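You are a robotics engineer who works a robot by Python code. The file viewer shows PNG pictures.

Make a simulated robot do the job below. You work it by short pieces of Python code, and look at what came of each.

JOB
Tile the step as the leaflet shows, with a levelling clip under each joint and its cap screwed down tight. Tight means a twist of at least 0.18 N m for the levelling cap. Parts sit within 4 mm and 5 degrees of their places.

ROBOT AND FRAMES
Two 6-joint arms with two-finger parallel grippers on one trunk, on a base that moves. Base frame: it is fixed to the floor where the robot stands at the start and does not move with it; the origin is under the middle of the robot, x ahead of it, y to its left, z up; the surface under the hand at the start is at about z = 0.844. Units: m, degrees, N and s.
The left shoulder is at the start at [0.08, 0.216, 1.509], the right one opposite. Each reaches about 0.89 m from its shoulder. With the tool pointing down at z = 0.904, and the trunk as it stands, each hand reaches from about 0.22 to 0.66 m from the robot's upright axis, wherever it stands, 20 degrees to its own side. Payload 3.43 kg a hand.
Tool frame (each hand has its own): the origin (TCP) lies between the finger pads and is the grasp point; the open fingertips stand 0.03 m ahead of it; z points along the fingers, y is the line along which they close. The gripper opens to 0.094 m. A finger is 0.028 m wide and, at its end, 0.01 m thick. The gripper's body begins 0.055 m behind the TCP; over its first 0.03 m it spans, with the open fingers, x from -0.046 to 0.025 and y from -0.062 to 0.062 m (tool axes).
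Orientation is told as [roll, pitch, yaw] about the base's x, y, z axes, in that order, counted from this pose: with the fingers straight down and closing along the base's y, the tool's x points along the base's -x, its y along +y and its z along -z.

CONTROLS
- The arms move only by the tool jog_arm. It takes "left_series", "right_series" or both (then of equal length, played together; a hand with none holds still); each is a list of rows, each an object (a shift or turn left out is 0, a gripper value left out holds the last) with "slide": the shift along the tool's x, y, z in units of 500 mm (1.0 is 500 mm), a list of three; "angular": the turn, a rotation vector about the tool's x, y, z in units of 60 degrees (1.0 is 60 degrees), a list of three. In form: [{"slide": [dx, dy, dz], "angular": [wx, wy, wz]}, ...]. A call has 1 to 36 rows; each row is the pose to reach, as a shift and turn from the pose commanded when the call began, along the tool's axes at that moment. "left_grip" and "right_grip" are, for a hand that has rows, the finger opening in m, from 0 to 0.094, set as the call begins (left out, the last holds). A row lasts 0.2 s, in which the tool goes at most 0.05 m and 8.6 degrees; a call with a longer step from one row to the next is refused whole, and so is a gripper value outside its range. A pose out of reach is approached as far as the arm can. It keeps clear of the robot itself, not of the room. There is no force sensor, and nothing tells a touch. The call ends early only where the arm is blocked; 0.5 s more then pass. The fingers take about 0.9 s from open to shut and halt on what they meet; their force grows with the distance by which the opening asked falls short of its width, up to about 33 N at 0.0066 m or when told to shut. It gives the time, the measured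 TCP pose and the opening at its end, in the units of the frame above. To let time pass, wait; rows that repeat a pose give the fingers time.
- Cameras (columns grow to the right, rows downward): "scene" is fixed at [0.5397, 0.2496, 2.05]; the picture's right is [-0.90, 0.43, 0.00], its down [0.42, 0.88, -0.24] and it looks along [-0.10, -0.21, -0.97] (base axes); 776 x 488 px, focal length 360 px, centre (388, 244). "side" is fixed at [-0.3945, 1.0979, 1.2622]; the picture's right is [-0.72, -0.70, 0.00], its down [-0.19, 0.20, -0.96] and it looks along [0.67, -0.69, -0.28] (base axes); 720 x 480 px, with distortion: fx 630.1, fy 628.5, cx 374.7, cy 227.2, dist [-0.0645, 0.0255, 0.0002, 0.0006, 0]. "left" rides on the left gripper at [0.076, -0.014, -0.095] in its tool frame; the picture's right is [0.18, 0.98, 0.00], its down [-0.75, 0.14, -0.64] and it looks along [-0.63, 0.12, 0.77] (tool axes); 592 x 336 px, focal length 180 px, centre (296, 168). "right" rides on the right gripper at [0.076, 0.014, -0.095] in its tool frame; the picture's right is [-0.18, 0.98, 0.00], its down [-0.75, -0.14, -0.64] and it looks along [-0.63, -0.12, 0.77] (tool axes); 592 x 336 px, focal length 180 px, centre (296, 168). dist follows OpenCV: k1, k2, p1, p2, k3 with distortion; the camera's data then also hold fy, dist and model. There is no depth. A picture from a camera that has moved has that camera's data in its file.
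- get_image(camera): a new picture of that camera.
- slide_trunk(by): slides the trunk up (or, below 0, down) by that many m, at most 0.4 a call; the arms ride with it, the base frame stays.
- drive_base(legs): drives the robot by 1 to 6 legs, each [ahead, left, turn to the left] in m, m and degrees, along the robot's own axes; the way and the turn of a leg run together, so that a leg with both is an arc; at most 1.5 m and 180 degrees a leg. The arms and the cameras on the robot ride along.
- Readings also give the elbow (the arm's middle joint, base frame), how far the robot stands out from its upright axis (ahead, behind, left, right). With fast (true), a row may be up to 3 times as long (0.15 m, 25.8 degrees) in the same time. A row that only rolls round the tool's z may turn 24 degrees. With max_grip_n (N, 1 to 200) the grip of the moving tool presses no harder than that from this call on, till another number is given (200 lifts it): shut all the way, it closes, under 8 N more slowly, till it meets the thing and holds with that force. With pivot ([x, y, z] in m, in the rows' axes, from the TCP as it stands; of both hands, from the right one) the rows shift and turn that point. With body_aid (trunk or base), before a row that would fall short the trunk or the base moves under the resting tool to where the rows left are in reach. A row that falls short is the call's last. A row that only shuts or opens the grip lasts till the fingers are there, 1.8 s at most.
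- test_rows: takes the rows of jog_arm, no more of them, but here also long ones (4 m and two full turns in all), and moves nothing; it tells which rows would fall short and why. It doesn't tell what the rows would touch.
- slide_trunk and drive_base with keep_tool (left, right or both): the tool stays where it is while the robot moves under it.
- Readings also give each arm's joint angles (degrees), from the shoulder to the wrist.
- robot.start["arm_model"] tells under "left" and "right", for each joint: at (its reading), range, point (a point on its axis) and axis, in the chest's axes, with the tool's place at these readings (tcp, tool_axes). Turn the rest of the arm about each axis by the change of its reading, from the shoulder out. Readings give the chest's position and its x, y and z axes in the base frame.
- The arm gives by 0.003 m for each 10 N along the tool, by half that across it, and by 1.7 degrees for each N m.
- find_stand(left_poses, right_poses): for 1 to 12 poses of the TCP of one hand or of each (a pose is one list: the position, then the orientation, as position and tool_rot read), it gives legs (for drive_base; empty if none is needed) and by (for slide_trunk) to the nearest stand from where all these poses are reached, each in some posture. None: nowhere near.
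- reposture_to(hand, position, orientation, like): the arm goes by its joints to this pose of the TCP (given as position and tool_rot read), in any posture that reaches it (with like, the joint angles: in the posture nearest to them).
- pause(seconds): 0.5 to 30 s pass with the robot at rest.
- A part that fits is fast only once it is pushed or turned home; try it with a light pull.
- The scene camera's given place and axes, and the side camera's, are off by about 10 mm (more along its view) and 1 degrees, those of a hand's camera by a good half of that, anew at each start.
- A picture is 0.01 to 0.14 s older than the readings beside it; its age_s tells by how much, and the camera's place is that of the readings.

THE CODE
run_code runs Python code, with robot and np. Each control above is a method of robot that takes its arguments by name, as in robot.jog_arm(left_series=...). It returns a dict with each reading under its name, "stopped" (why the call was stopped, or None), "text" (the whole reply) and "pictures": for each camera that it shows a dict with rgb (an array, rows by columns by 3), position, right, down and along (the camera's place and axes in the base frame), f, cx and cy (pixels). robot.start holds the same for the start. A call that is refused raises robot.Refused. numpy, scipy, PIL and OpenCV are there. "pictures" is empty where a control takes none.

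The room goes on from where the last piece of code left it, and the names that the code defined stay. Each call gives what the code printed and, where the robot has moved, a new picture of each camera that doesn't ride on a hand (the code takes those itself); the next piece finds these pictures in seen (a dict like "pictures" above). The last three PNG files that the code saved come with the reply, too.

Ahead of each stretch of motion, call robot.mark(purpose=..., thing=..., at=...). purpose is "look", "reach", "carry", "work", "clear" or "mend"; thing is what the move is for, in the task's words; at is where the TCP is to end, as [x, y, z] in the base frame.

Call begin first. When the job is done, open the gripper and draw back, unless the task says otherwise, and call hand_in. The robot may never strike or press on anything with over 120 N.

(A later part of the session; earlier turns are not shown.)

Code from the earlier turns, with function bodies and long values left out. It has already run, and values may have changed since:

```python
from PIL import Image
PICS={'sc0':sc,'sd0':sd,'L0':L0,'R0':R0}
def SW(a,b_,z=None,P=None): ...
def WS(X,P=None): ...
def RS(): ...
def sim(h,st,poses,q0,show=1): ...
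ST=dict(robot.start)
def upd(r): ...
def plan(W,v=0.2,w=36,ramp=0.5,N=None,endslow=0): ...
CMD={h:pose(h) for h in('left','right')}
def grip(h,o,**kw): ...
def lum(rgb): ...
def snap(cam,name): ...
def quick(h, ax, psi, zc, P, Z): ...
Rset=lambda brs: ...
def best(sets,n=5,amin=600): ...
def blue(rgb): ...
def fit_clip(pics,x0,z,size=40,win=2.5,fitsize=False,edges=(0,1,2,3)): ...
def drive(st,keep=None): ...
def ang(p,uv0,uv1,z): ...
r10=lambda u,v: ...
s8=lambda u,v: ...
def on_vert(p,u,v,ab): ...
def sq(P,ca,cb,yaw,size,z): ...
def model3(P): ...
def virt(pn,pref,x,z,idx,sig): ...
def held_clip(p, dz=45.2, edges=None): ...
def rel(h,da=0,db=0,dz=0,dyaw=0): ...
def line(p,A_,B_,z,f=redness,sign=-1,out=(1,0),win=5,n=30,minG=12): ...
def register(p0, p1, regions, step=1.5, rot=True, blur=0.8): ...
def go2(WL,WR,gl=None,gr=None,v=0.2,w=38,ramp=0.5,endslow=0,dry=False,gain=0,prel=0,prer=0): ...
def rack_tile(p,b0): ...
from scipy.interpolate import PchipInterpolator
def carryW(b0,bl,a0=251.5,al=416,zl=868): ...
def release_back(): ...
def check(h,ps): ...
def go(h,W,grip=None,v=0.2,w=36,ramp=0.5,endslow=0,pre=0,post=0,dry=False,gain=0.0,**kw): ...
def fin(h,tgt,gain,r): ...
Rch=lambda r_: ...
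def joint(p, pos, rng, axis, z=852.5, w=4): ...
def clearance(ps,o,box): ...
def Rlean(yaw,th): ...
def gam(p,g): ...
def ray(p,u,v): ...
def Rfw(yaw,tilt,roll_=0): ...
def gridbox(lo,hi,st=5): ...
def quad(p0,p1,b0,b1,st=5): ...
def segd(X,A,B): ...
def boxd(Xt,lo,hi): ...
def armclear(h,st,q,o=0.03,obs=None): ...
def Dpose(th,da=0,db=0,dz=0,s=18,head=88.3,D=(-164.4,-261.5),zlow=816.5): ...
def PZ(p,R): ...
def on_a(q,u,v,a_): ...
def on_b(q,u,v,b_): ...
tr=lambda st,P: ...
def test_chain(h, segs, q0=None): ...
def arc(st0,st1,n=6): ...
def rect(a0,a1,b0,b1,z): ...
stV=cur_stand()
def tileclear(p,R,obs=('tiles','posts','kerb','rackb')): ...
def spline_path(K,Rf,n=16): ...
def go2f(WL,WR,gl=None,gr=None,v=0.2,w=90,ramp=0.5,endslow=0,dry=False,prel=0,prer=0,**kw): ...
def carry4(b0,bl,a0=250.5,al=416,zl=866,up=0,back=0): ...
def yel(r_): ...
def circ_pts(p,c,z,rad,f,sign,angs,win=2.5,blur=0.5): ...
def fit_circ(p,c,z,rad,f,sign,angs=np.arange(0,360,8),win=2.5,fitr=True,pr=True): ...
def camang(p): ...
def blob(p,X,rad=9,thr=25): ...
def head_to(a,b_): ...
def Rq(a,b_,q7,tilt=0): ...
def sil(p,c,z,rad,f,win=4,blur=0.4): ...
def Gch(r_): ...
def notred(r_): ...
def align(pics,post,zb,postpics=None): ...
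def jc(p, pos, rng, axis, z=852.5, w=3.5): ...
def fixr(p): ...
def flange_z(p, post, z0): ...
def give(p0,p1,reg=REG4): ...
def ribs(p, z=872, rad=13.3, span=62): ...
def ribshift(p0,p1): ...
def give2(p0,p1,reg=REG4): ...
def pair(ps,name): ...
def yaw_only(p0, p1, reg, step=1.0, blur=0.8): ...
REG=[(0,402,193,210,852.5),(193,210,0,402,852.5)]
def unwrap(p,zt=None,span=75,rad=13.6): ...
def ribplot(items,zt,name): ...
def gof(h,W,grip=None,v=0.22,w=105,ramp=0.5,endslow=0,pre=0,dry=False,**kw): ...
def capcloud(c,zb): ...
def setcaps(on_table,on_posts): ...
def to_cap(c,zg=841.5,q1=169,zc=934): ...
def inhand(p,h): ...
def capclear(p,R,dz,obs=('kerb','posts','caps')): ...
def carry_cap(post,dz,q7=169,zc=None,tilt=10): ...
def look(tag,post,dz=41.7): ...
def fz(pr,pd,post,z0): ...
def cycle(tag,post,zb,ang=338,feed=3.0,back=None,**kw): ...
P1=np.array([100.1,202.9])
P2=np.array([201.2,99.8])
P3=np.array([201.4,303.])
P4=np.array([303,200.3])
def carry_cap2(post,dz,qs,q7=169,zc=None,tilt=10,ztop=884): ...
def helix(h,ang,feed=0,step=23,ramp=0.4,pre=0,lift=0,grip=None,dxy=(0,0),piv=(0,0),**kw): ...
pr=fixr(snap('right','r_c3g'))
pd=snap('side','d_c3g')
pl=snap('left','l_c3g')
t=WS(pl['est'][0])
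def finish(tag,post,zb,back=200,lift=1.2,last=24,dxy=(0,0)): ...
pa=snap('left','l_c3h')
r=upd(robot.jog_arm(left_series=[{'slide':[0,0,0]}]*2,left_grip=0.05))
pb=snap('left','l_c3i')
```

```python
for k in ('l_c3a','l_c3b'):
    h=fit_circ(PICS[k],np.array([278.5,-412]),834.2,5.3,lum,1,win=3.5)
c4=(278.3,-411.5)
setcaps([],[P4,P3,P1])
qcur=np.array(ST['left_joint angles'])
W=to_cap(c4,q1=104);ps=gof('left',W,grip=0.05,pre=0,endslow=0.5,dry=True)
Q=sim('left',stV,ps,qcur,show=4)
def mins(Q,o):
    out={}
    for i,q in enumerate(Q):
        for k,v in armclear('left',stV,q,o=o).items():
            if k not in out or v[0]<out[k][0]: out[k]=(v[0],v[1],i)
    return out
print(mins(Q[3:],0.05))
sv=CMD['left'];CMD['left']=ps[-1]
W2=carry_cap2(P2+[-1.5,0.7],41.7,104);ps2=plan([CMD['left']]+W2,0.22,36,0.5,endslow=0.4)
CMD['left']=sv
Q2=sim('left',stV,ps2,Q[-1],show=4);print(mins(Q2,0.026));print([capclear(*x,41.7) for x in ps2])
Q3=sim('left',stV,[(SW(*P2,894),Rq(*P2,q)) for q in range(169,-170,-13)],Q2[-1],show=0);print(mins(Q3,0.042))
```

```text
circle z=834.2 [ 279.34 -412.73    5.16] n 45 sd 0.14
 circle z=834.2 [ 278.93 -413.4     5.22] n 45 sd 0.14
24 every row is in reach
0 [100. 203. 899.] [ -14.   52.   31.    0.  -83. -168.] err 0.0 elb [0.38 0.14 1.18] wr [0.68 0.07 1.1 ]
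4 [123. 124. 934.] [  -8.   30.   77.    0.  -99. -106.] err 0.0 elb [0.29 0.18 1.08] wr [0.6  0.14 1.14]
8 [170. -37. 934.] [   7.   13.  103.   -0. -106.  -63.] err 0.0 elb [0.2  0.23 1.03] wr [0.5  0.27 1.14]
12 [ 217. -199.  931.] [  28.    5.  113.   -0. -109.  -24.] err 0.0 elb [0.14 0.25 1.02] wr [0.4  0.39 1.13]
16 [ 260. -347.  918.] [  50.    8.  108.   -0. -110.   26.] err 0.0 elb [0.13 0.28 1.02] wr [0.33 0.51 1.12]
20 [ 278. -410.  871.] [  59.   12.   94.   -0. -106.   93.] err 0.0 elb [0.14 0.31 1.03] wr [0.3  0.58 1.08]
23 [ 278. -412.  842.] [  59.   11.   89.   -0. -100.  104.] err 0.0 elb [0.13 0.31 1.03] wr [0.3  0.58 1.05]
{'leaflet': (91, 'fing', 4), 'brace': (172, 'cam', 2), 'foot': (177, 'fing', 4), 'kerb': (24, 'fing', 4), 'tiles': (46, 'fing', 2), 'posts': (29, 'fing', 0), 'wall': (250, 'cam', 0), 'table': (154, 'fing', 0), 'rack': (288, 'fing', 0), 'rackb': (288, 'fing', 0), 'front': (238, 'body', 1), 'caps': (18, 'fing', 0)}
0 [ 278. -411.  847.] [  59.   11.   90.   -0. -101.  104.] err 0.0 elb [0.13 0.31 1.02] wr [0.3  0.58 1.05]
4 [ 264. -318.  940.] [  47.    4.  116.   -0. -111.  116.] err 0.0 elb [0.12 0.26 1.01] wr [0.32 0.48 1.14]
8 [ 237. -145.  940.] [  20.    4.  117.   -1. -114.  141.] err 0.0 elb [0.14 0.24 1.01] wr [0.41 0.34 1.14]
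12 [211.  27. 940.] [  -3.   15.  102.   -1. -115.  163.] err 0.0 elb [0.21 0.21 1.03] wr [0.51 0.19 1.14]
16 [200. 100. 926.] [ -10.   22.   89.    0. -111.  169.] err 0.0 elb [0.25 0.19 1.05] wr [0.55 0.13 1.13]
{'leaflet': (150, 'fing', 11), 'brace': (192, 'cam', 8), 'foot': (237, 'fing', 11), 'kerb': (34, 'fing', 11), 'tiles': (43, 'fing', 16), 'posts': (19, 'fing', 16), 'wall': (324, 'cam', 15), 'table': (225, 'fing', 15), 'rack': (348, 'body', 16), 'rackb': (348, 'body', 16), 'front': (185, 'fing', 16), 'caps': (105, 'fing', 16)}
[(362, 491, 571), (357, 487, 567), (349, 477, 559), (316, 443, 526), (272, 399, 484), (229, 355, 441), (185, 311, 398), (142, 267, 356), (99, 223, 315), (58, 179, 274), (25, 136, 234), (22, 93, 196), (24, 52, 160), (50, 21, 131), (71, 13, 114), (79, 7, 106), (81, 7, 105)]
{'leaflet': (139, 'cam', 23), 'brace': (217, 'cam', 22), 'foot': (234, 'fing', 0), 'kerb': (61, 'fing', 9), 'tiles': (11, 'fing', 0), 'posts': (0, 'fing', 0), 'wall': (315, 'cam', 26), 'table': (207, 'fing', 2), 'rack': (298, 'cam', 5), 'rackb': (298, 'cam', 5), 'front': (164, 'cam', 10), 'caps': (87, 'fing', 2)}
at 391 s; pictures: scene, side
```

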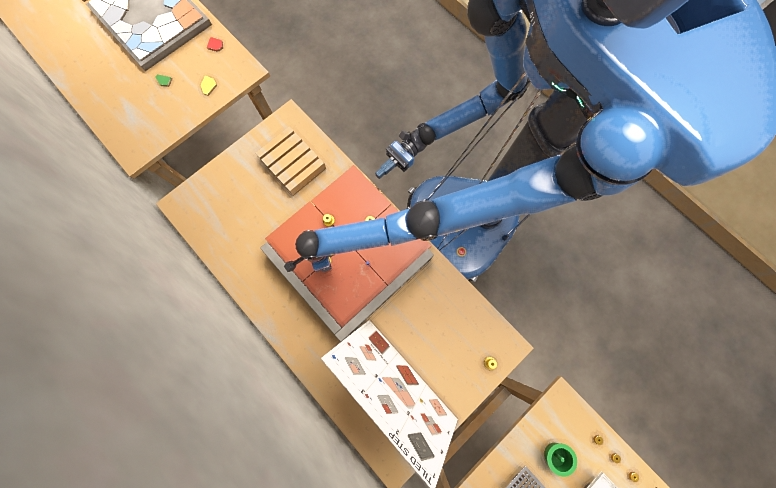

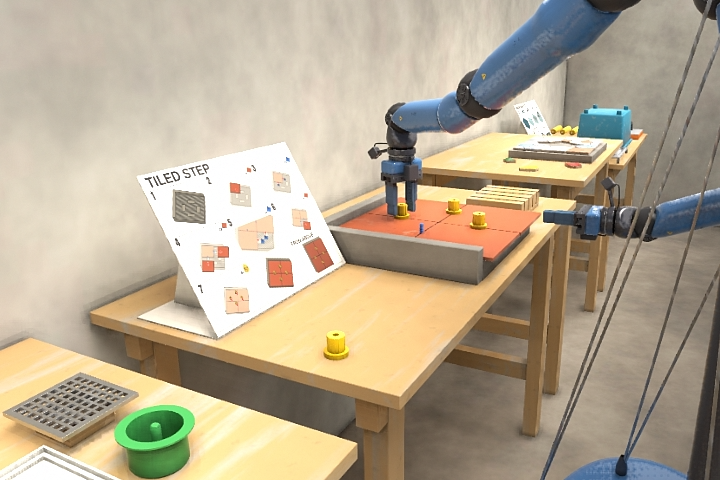

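```python
c4=(278.7,-412.2)
W=to_cap(c4,q1=104,zc=938)
t0=WS(CMD['left'][0])
ps=gof('left',W,grip=0.05,endslow=0.5,dry=True);print([WS(p).round() for p,_ in ps[:5]])
assert all(WS(p)[2]>919 or np.hypot(*(WS(p)[:2]-t0[:2]))<3 for p,_ in ps[:6])
robot.mark(purpose='reach',thing='levelling cap 4',at=SW(*c4,841.5).tolist())
r=gof('left',W,grip=0.05,endslow=0.5)
pl=snap('left','l_c4a');t=WS(pl['est'][0]);h=fit_circ(pl,t[:2],834.2,5.3,lum,1,win=3.5);inhand(pl,h)
Image.fromarray(pl['rgb']).resize((1184,672),Image.LANCZOS).save('a.png')
```

```text
24 every row is in reach
[array([100., 203., 899.]), array([101., 202., 922.]), array([106., 185., 933.]), array([112., 162., 938.]), array([123., 124., 938.])]
left at [ 279.  -413.6  844.1] off(a,b,z) [ 0.3 -1.4  2.6] rot off [ 0.1  -0.2   0.01] open 0.0501 q [59.6, 11.4, 0.0, 89.4, 0.1, -100.6, 103.8] t 396.1
 circle z=834.2 [ 279.22 -412.06    5.36] n 45 sd 0.14
tcp [ 278.7 -413.5  843.5] cap in tool x,y [0.42 1.5 ]
at 396 s; pictures: scene, side, a.png
```

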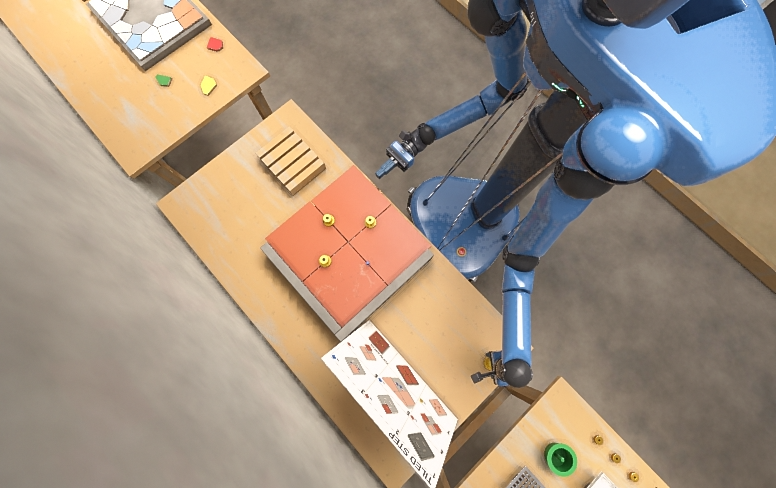

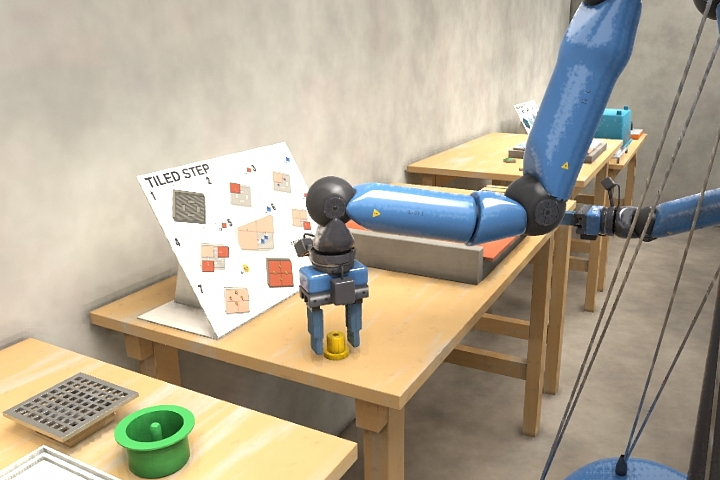

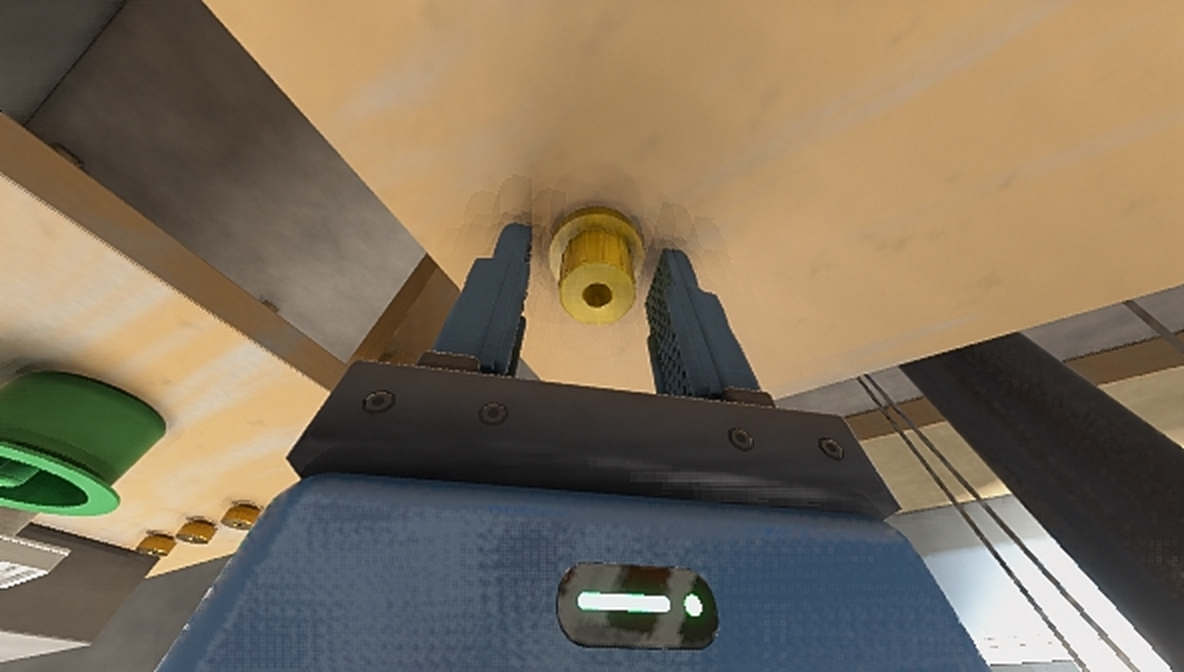

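```python
r=grip('left',0.0,max_grip_n=14)
pl=snap('left','l_c4b');t=WS(pl['est'][0]);h=fit_circ(pl,t[:2],834.2,5.3,lum,1,win=3.5);o=inhand(pl,h);DZ=t[2]-801;print(DZ)
assert 0.024<ST['left_opening']<0.032 and np.abs(o[:2]).max()<2.5
cmd=P2+[-1.5,1.2]
robot.mark(purpose='carry',thing='levelling cap 4',at=SW(*P2,906).tolist())
W=carry_cap2(cmd,DZ,104,ztop=881)
r=go('left',W,v=0.22,endslow=0.4)
pl,pr,pd,t=look('c4c',P2,DZ);d=align([pr,pd],P2,t[2]-DZ)
```

```text
left at [ 278.6 -413.7  844.2] off(a,b,z) [-0.1 -1.5  2.7] rot off [ 0.02 -0.14  0.01] open 0.0274 q [59.6, 11.5, 0.0, 89.3, 0.1, -100.7, 103.8] t 397.8
 circle z=834.2 [ 278.27 -413.3     5.39] n 45 sd 0.29
tcp [ 278.3 -413.6  843.7] cap in tool x,y [0.22 0.22]
42.67072897762159
left at [200.8 100.1 926.8] off(a,b,z) [ 1.1 -0.9  3.1] rot off [-0.05 -0.36  0.1 ] open 0.0274 q [-10.1, 21.6, 0.0, 90.0, -0.1, -111.2, 169.0] t 401.5
tcp [200.  100.  927.1] cap in tool x,y [0.38 0.1 ]
  right n [ 0.54 -0.84] flange -1.58 r 20.4 post -0.74 r 4.2  cap-post -0.84
  side n [-0.92 -0.4 ] flange 1.26 r 19.2 post 0.64 r 4.3  cap-post 0.62
  cap-post (a,b) [-0.86  0.44]
at 401 s; pictures: scene, side, a.png
```

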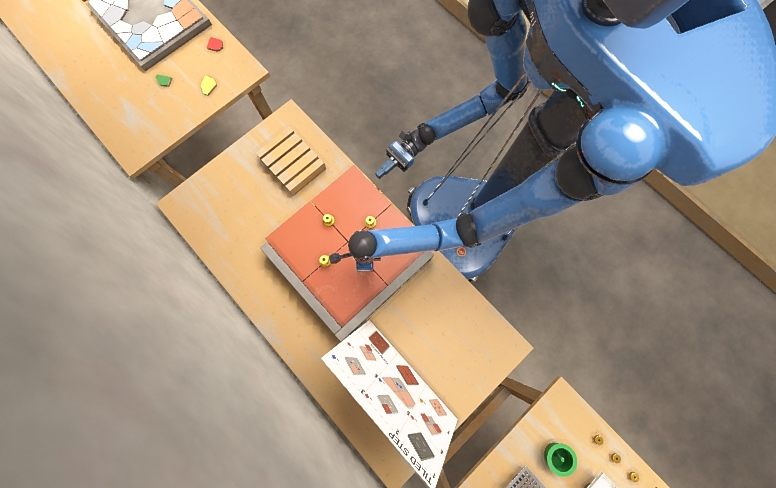

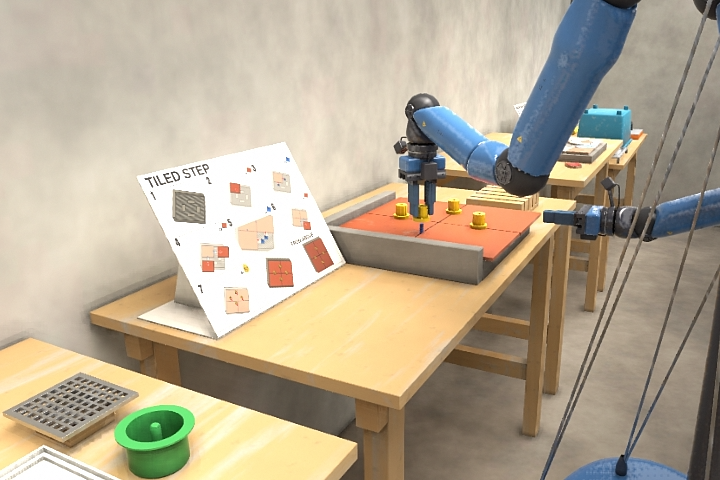

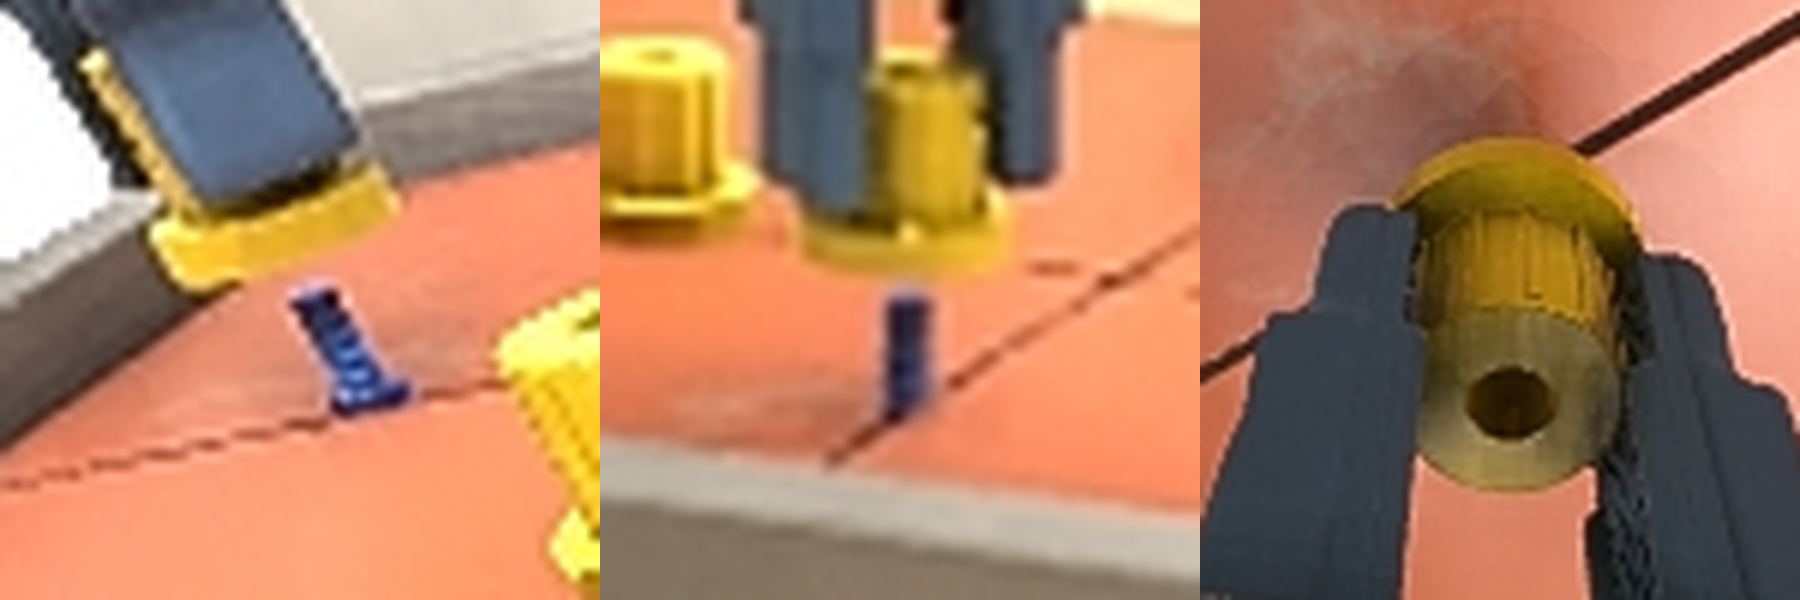

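```python
cmd=cmd+[1.3,-0.4]
r=go('left',[(SW(*cmd,917),Rq(*cmd,169)),(SW(*cmd,905),Rq(*cmd,169))],v=0.05)
pl,pr,pd,t=look('c4e',P2,DZ);zb=fz(pr,pd,P2,866.9)
```

```text
left at [201.7  98.7 907.9] off(a,b,z) [ 0.7 -1.9  2.9] rot off [-0.05 -0.36  0.14] open 0.0274 q [-10.1, 20.9, 0.0, 87.7, -0.1, -108.3, 169.0] t 402.6
tcp [201.2  99.3 909.3] cap in tool x,y [0.35 0.06]
flange right 866.79 side 866.94
at 403 s; pictures: scene, side, a.png
```

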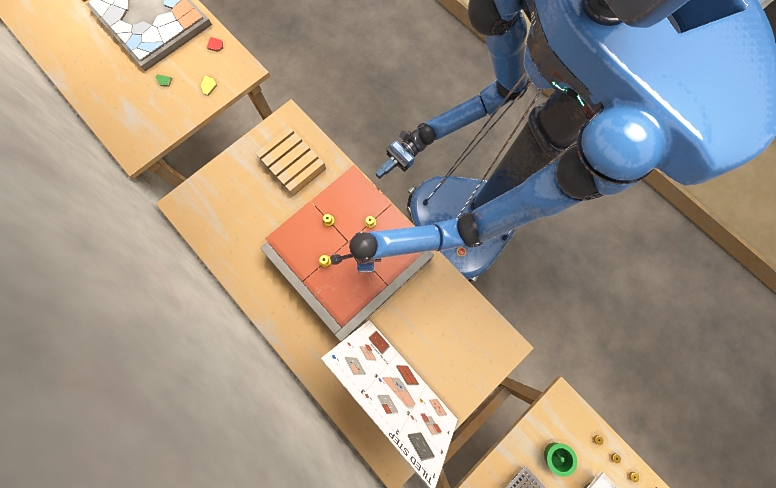

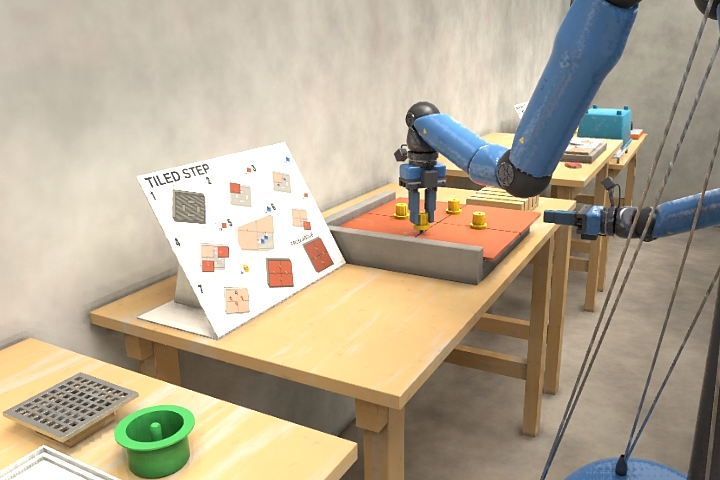

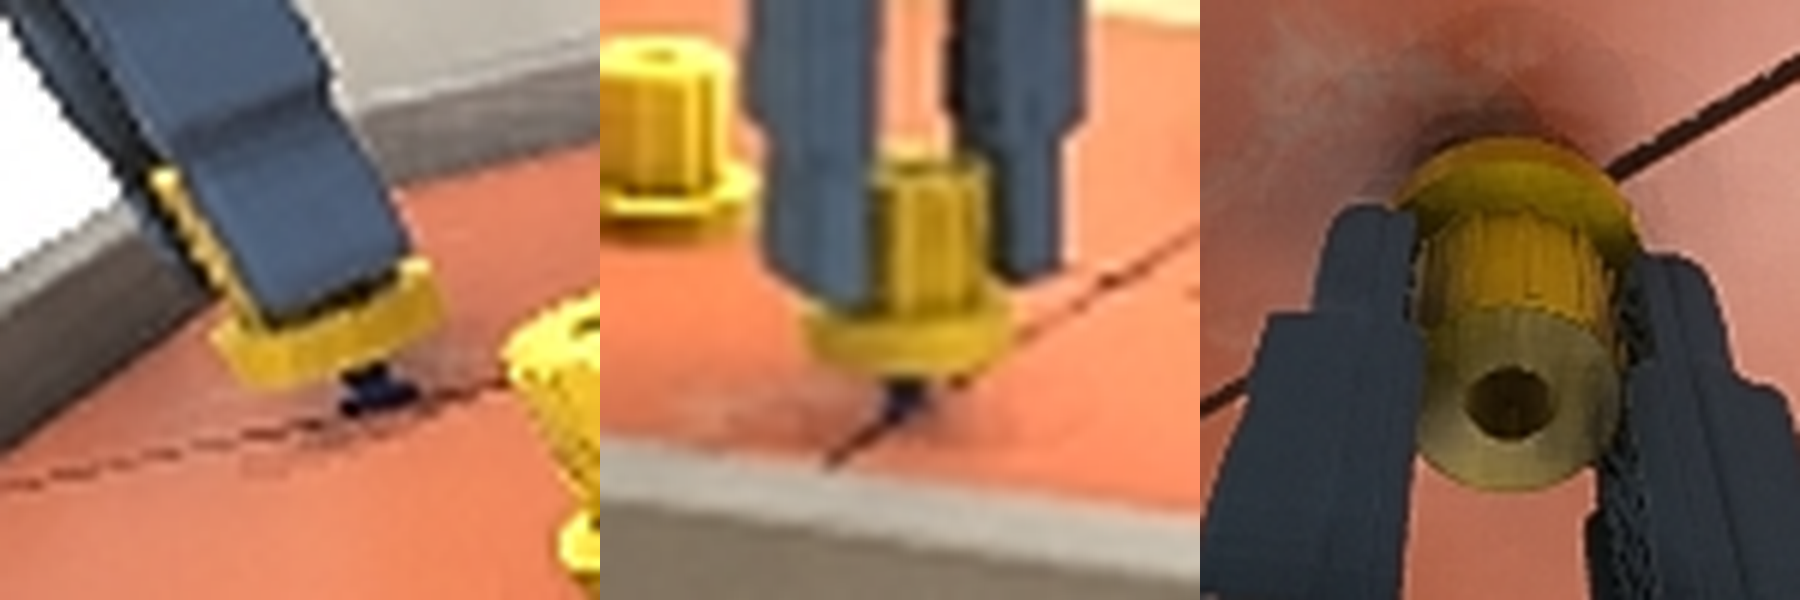

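```python
robot.mark(purpose='work',thing='levelling cap 4',at=SW(*P2,895).tolist())
r=helix('left',338,feed=3.3)
pl,pr,pd,t=look('c4f',P2,DZ);zb=fz(pr,pd,P2,864)
```

```text
left at [201.8  99.1 905.6] off(a,b,z) [ 0.8 -1.5  3.9] rot off [-0.01 -0.32  0.34] open 0.0274 q [-10.2, 20.6, 0.0, 87.6, -0.1, -107.8, -168.7] t 406.3
tcp [201.7  98.7 906.2] cap in tool x,y [0.37 0.11]
flange right 863.52 side 863.64
at 406 s; pictures: scene, side, a.png
```

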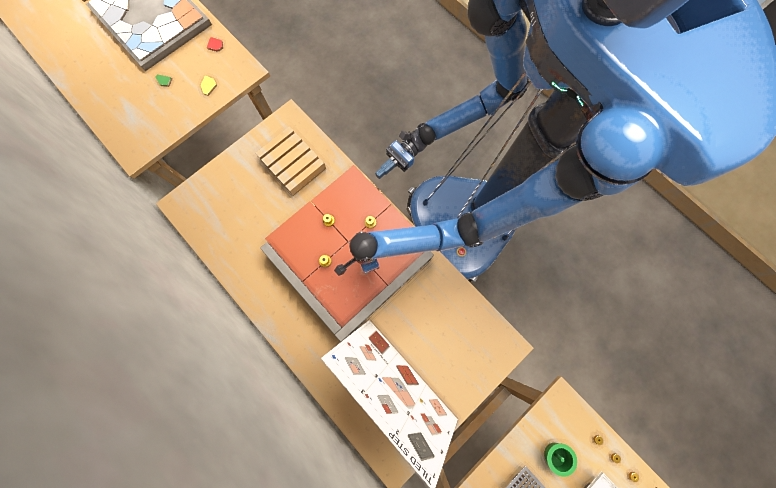

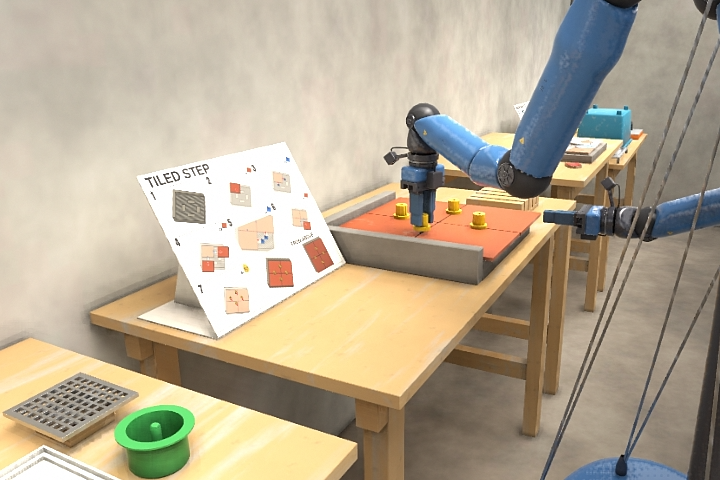

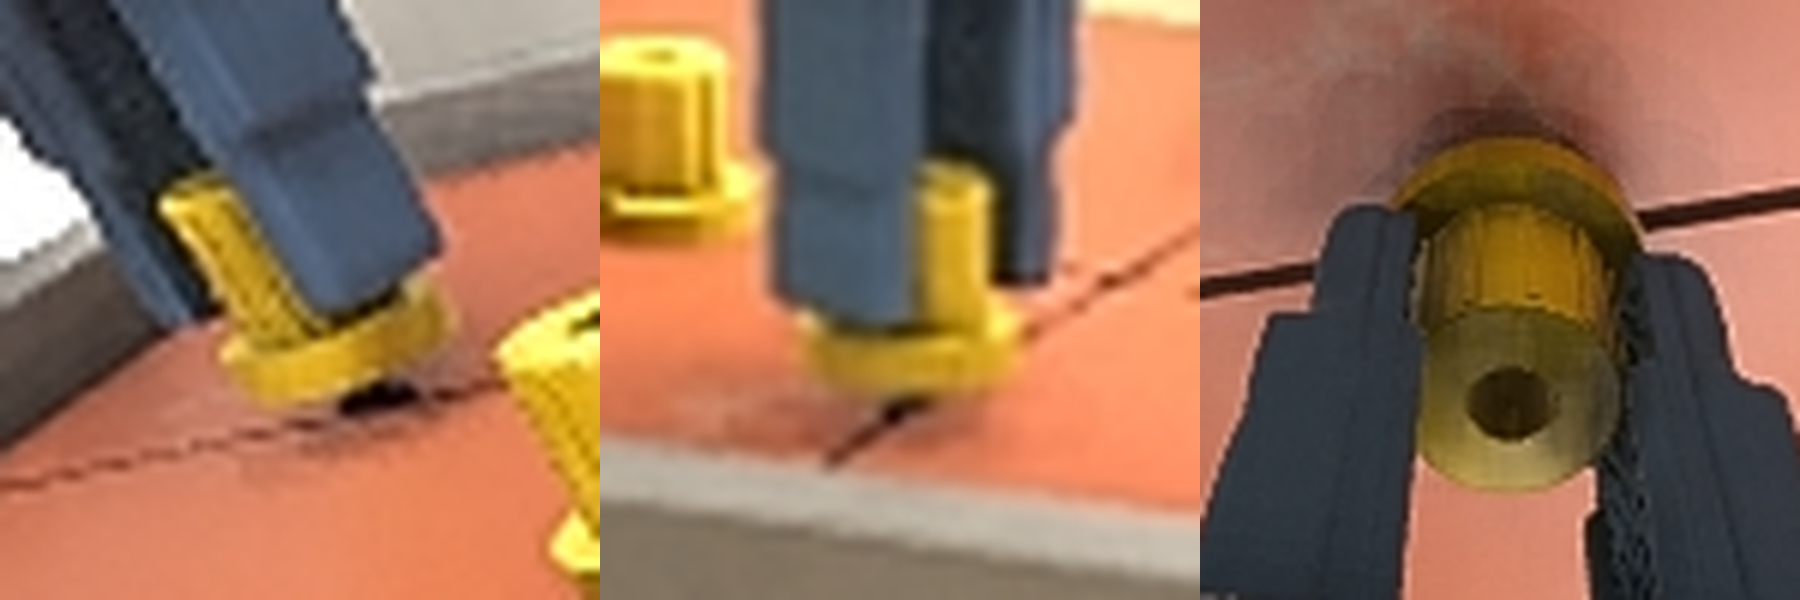

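```python
def cycle(tag,post,zb,ang=338,feed=3.0,back=None,**kw):
    r=helix('left',-(back or ang),pre=1,lift=0.2,grip=0.042)
    pl=snap('left','l_'+tag+'o');t=WS(pl['est'][0]);h=fit_circ(pl,t[:2],zb+33.0,5.3,lum,1,pr=False,win=3);d=h[:2]-t[:2]
    print('  cap',h[:2].round(2),'cap-tcp',d.round(2),'tcp above cap bottom %.1f'%(t[2]-zb));assert np.linalg.norm(d)<3 and t[2]-zb>37.5
    d=d-[0.6,-0.3];dxy=d*0.6 if np.linalg.norm(d)>1.3 else (0,0)
    r=helix('left',ang,feed=feed,pre=1,grip=0.0,dxy=dxy,**kw)
    pl,pr,pd,t=look(tag,post);return fz(pr,pd,post,zb-2.85*ang/338)
for k in (2,3,4):
    zb=cycle('c4s%d'%k,P2,zb)
```

```text
left at [201.3  99.  903.1] off(a,b,z) [ 0.3 -1.6  1.2] rot off [-0.16  0.27  0.04] open 0.0423 q [-10.0, 20.8, 0.0, 86.9, 0.2, -107.8, 168.9] t 410.8
  cap [201.71  99.66] cap-tcp [0.1  0.43] tcp above cap bottom 40.2
left at [202.5  99.5 900.1] off(a,b,z) [ 1.5 -1.1  1.2] rot off [-0.01 -0.32 -0.16] open 0.0253 q [-10.2, 20.4, 0.0, 87.0, -0.2, -107.0, -169.0] t 416.0
tcp [201.6  99.1 900.6] cap in tool x,y [-1.3   0.47]
flange right 861.20 side 860.67
left at [201.1 100.5 901.9] off(a,b,z) [ 0.1 -0.1  2.8] rot off [-0.15  0.13  0.04] open 0.0425 q [-10.1, 20.8, 0.0, 86.5, 0.2, -107.3, 169.0] t 420.5
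  cap [201.32  99.67] cap-tcp [-0.23 -0.75] tcp above cap bottom 40.6
left at [201.2 101.7 898. ] off(a,b,z) [0.2 1.1 1.9] rot off [ 0.25 -0.2  -0.26] open 0.027 q [-10.3, 20.6, 0.0, 86.3, -0.3, -106.7, -169.1] t 425.5
tcp [201.4 100.9 898.8] cap in tool x,y [-1.18  0.21]
flange right 857.60 side 857.85
left at [202.4  99.1 897.2] off(a,b,z) [ 1.4 -1.5  0.9] rot off [-0.01  0.14  0.14] open 0.0421 q [-10.2, 20.5, 0.0, 86.4, 0.1, -106.9, 169.1] t 429.9
  cap [201.2  100.25] cap-tcp [-1.4   0.27] tcp above cap bottom 40.2
left at [201.4  99.3 895.2] off(a,b,z) [ 1.6 -1.7  1.9] rot off [ 0.09 -0.03 -0.06] open 0.0257 q [-10.1, 20.6, 0.0, 85.7, 0.0, -106.3, -169.1] t 434.9
tcp [201.1  99.5 895.1] cap in tool x,y [0.24 0.23]
flange right 854.95 side 855.34
at 435 s; pictures: scene, side, a.png
```

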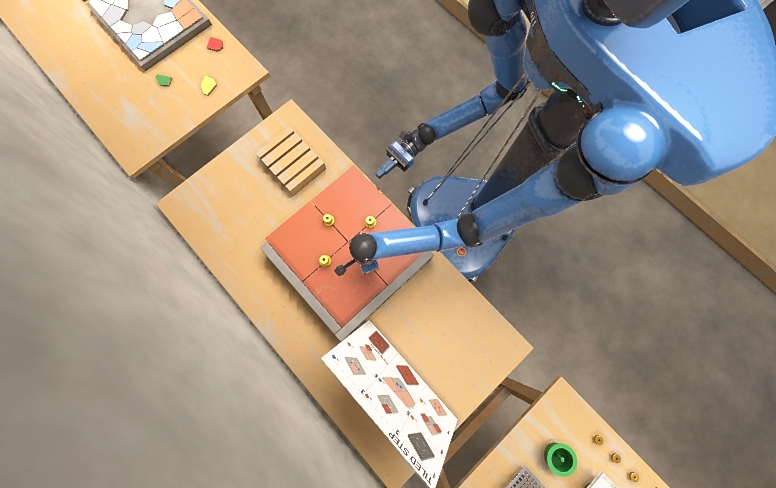

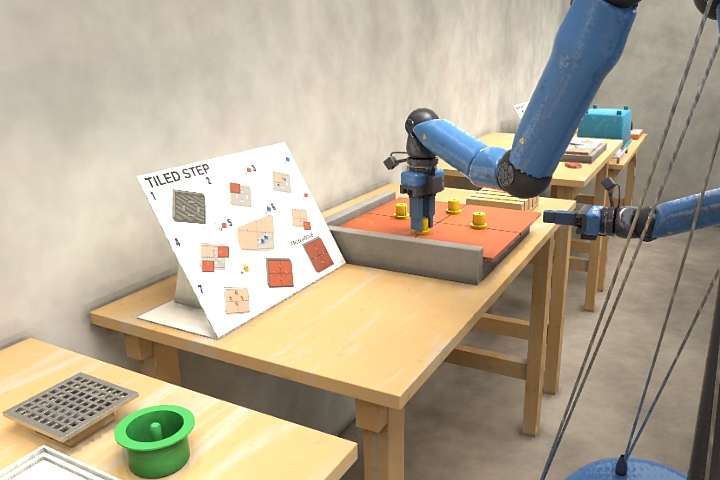

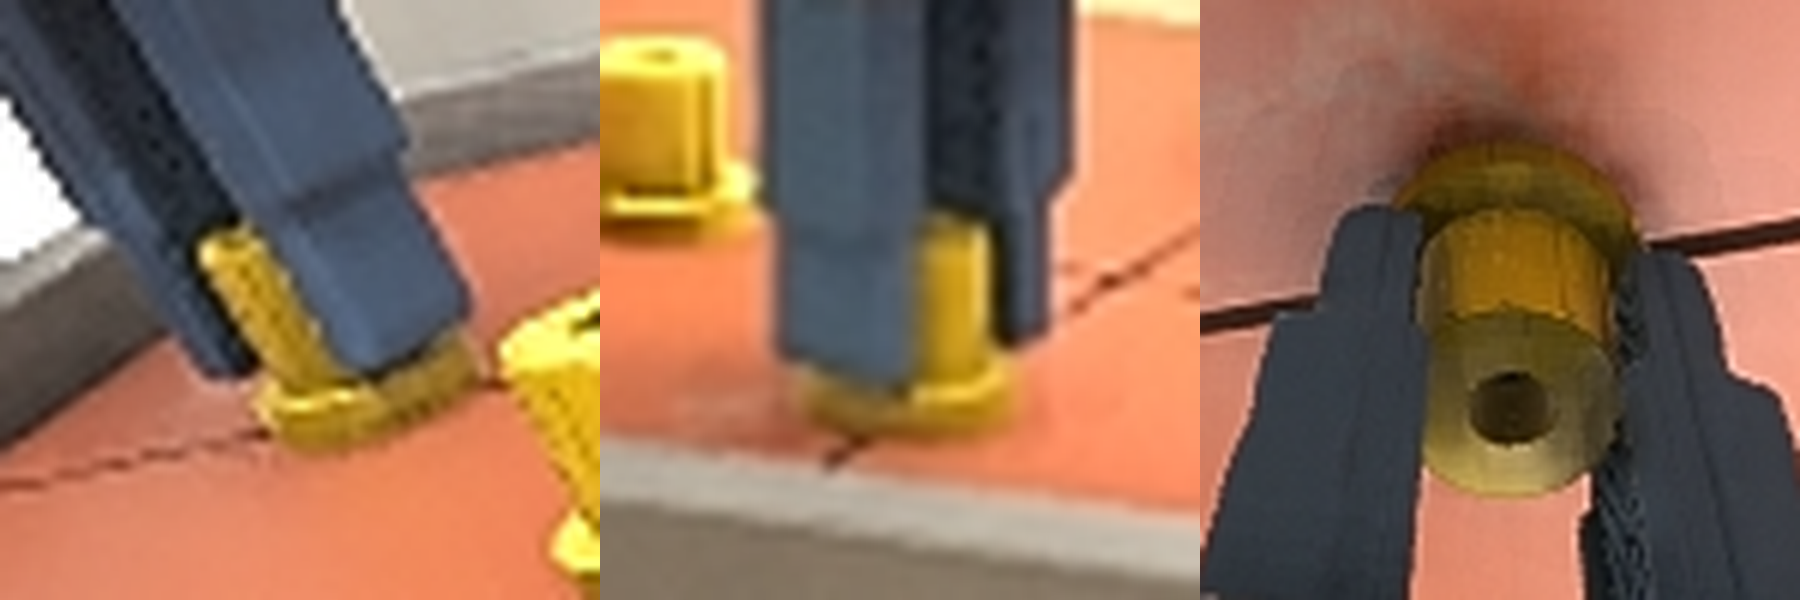

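```python
p1,p2=finish('c4',P2,855.0,back=206,lift=0.8,last=32)
```

```text
left at [200.4 100.7 895.3] off(a,b,z) [ 0.6 -0.2  1.2] rot off [0.   0.   0.14] open 0.0417 q [-10.1, 20.7, 0.0, 85.6, 0.0, -106.3, 37.1] t 438.1
  cap-tcp [ 0.81 -0.12] tcp above cap bottom 40.3
left at [202.   99.6 895.4] off(a,b,z) [ 2.2 -1.3  2.1] rot off [ 0.08  0.12 -0.16] open 0.0264 q [-10.3, 20.7, 0.0, 85.5, -0.1, -106.3, -137.0] t 442.8
left at [200.9  99.7 894.5] off(a,b,z) [ 1.1 -1.2  1.2] rot off [ 0.06 -0.13  0.94] open 0.0251 q [-10.2, 20.6, 0.0, 85.6, 0.0, -106.2, -168.1] t 444.7
tcp [200.7  99.4 894.9] cap in tool x,y [-0.48  0.09]
flange right 854.78 side 855.04
at 445 s; pictures: scene, side, a.png, b.png, c.png
```

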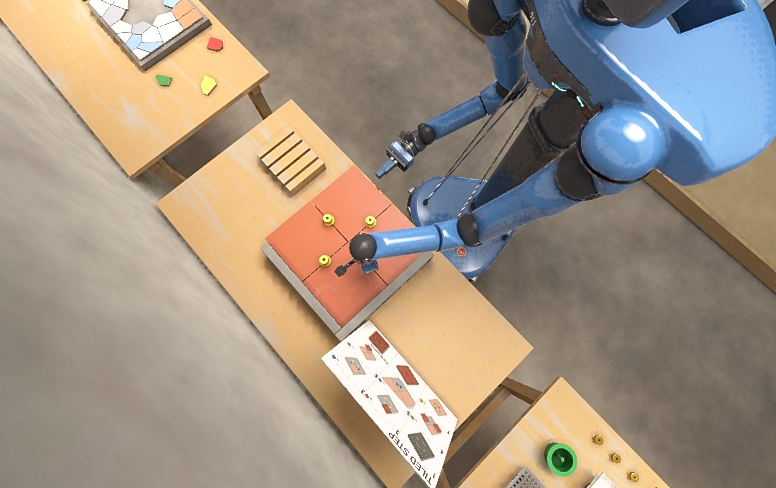

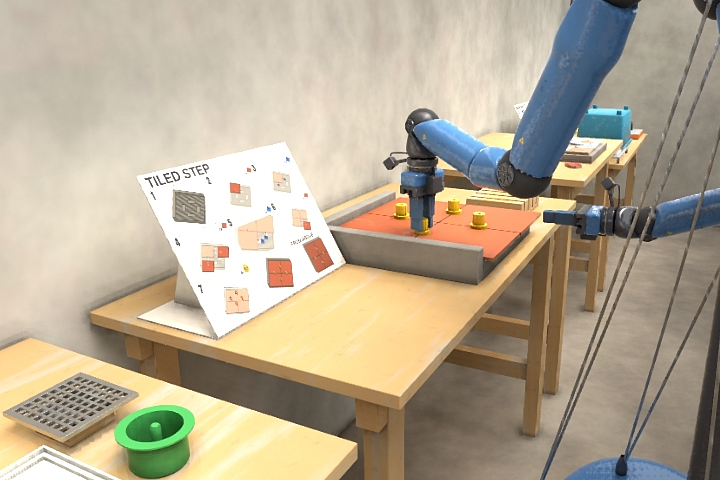

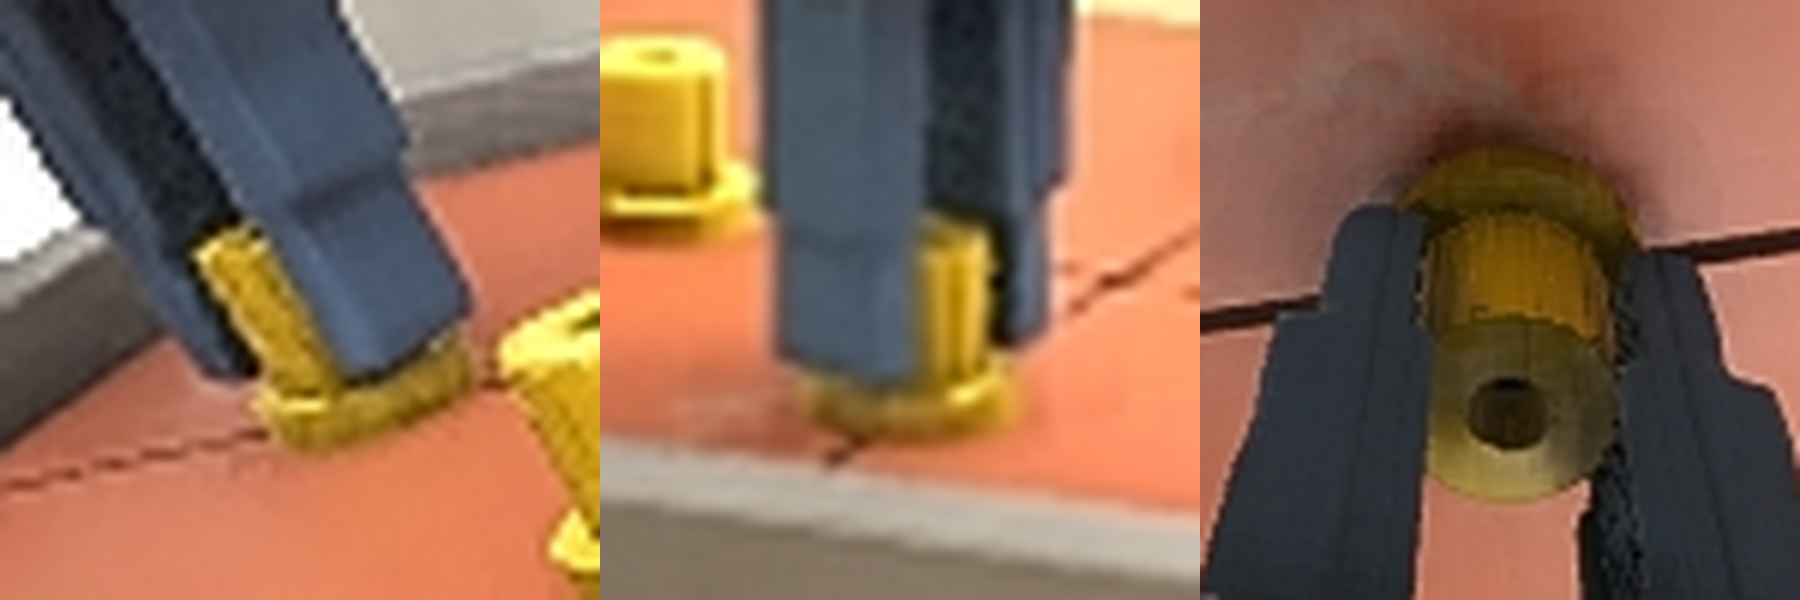

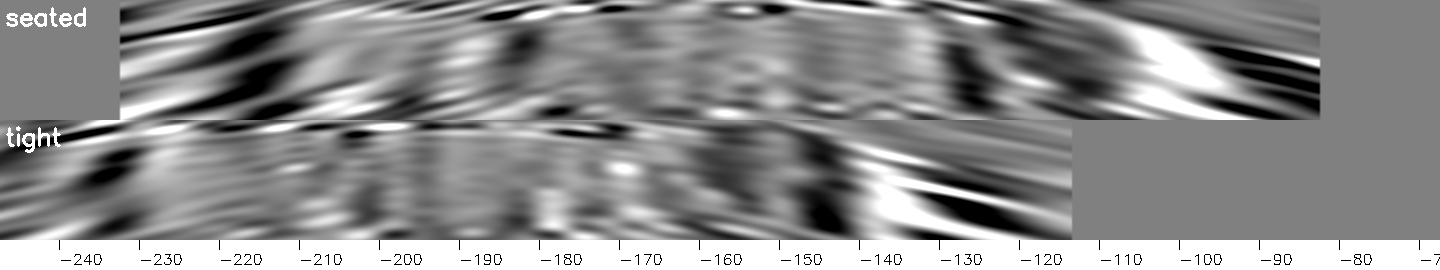

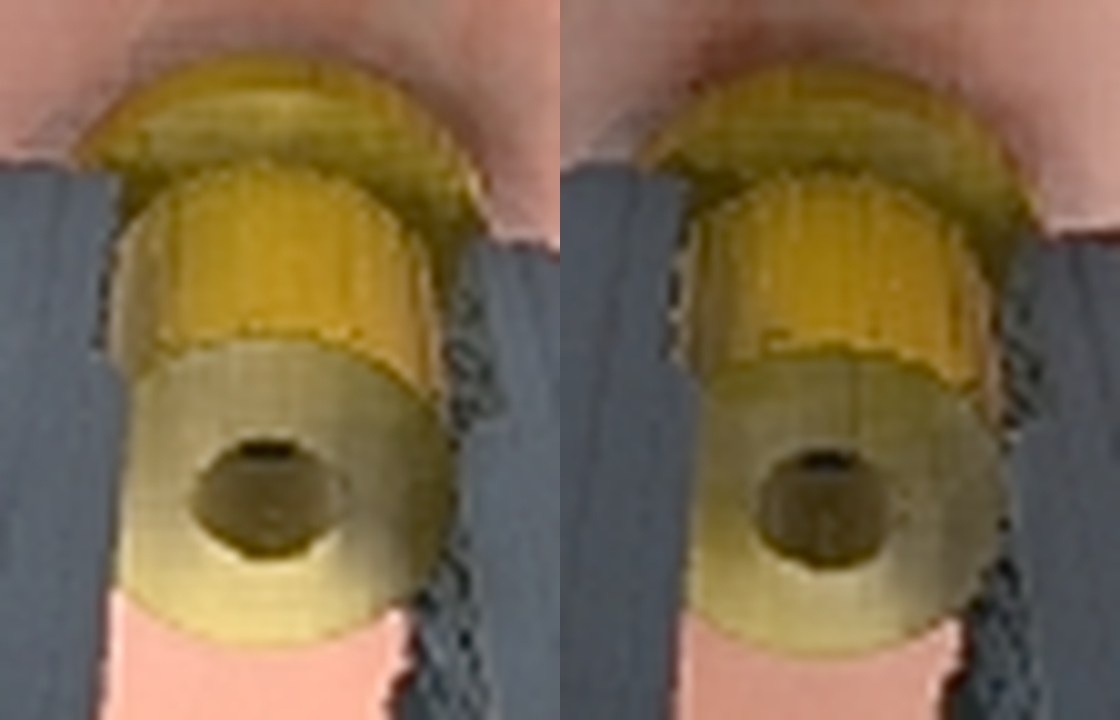

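```python
ks=[k for k in PICS if k.startswith('l_')]
for k in ks:
    p=PICS[k]
    if 'est' in p:
        t=WS(p['est'][0])
        if np.hypot(*(t[:2]-P4))<8 and t[2]<912:
            R=RS().T@p['tool'][1] if 'tool' in p else None
            q=np.degrees(np.arctan2(-R[1,0],-R[0,0]))-head_to(*P4)
            print(k,t.round(1),'q7~%.2f'%((q+180)%360-180),'open %.4f'%p['open'])
```

```text
l_h3 [301.5 200.7 905.8] q7~163.04 open 0.0257
l_s1 [302.3 200.1 905.1] q7~63.24 open 0.0252
l_s2 [300.9 199.5 902.3] q7~-168.16 open 0.0252
l_s3 [299.9 200.8 905.5] q7~168.24 open 0.0397
l_s4 [302.6 201.6 902. ] q7~-167.96 open 0.0274
l_s5 [302.4 200.5 899.4] q7~-167.96 open 0.0267
l_s6 [302.8 200.4 895.4] q7~-168.36 open 0.0271
l_s7a [301.5 199.9 895.1] q7~168.04 open 0.0273
l_s7 [302.2 201.2 893.6] q7~-168.46 open 0.0263
l_s8 [303.3 200.9 893.1] q7~-171.06 open 0.0257
l_s9 [303.4 200.8 893.2] q7~-171.16 open 0.0375
l_s10 [302.7 200.4 893.2] q7~-140.76 open 0.0265
l_s11 [302.9 200.7 893.6] q7~-162.86 open 0.0266
l_s12 [302.8 200.8 893.2] q7~-162.86 open 0.0495
l_s13 [302.7 200.8 893.4] q7~-162.86 open 0.0264
l_s14 [303.1 200.3 892.7] q7~-171.06 open 0.0254
at 445 s; pictures: none, as the robot has not moved
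```

```python
setcaps([],[P3,P1])
t0=WS(CMD['left'][0]);c1=np.array([302.6,200.6]);d=c1-t0[:2]
K=[(*t0,-169),(*t0[:2],t0[2]+20,-167),(*(t0[:2]+d*0.12),t0[2]+36,-160),(*(t0[:2]+d*0.5),t0[2]+40,-148),(*(t0[:2]+d*0.9),t0[2]+36,-136),(*c1,914,-131),(*c1,893.2,-130)]
f=PchipInterpolator(np.arange(len(K)),np.array(K,float))
W=[(SW(*k[:3]),Rq(k[0],k[1],k[3])) for k in f(np.linspace(0,len(K)-1,25))[1:]]
ps=go('left',W,grip=0.05,v=0.14,pre=2,endslow=0.4,dry=True);print([tuple(WS(p).round().astype(int).tolist()) for p,_ in ps])
Q=sim('left',stV,ps,np.array(ST['left_joint angles']),show=0);print(mins(Q,0.05))
```

```text
13 rows every row is in reach
[(200, 101, 893), (200, 101, 893), (200, 101, 897), (200, 101, 914), (214, 114, 930), (233, 133, 932), (252, 151, 933), (271, 170, 932), (290, 188, 930), (302, 200, 917), (303, 201, 901), (303, 201, 894), (303, 201, 893)]
{'leaflet': (156, 'fing', 0), 'brace': (258, 'cam', 3), 'foot': (231, 'fing', 0), 'kerb': (59, 'fing', 0), 'tiles': (11, 'fing', 0), 'posts': (0, 'fing', 0), 'wall': (314, 'cam', 0), 'table': (214, 'fing', 0), 'rack': (236, 'fing', 11), 'rackb': (236, 'fing', 11), 'front': (64, 'fing', 11), 'caps': (89, 'fing', 11)}
at 445 s; pictures: scene, side
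```

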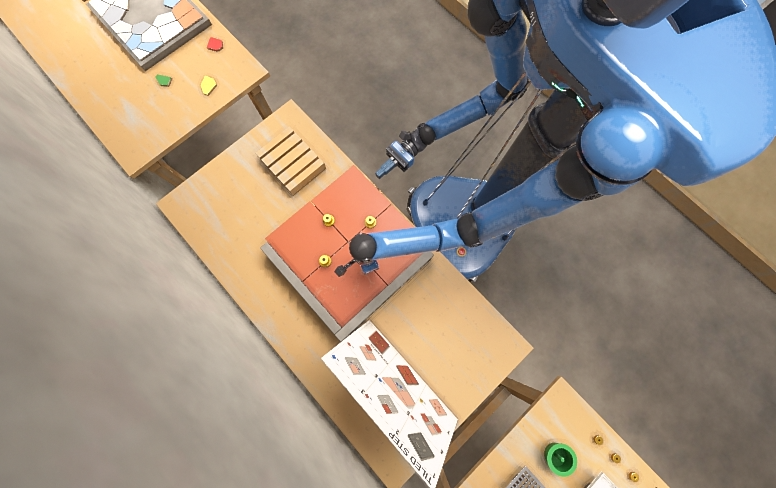

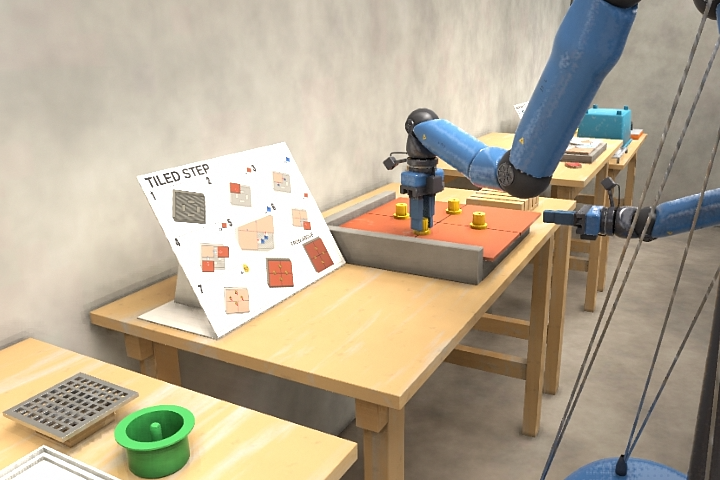

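```python
K=[(*t0,-169),(*t0[:2],t0[2]+25,-167),(*(t0[:2]+d*0.12),t0[2]+39,-160),(*(t0[:2]+d*0.5),t0[2]+42,-148),(*(t0[:2]+d*0.9),t0[2]+39,-136),(*c1,919,-131),(*c1,893.0,-130)]
f=PchipInterpolator(np.arange(len(K)),np.array(K,float))
W=[(SW(*k[:3]),Rq(k[0],k[1],k[3])) for k in f(np.linspace(0,len(K)-1,25))[1:]]
robot.mark(purpose='reach',thing='levelling cap 1',at=SW(*c1,894).tolist())
r=go('left',W,grip=0.05,v=0.12,pre=2,endslow=0.4)
p0=snap('left','l_c1r0');t=WS(p0['est'][0]);h=fit_circ(p0,t[:2],887.5,5.3,lum,1,win=3.5);inhand(p0,h)
Image.fromarray(p0['rgb']).resize((1184,672),Image.LANCZOS).save('a.png')
```

```text
left at [303.8 199.5 893.1] off(a,b,z) [ 1.2 -1.1  0.1] rot off [ 0.3  -0.09 -0.47] open 0.0503 q [-27.5, 18.2, 0.0, 89.0, -0.1, -107.4, -130.4] t 448.3
 circle z=887.5 [303.52 200.18   5.27] n 45 sd 0.11
tcp [302.9 199.1 894.1] cap in tool x,y [-0.63  1.1 ]
at 448 s; pictures: scene, side, a.png
```

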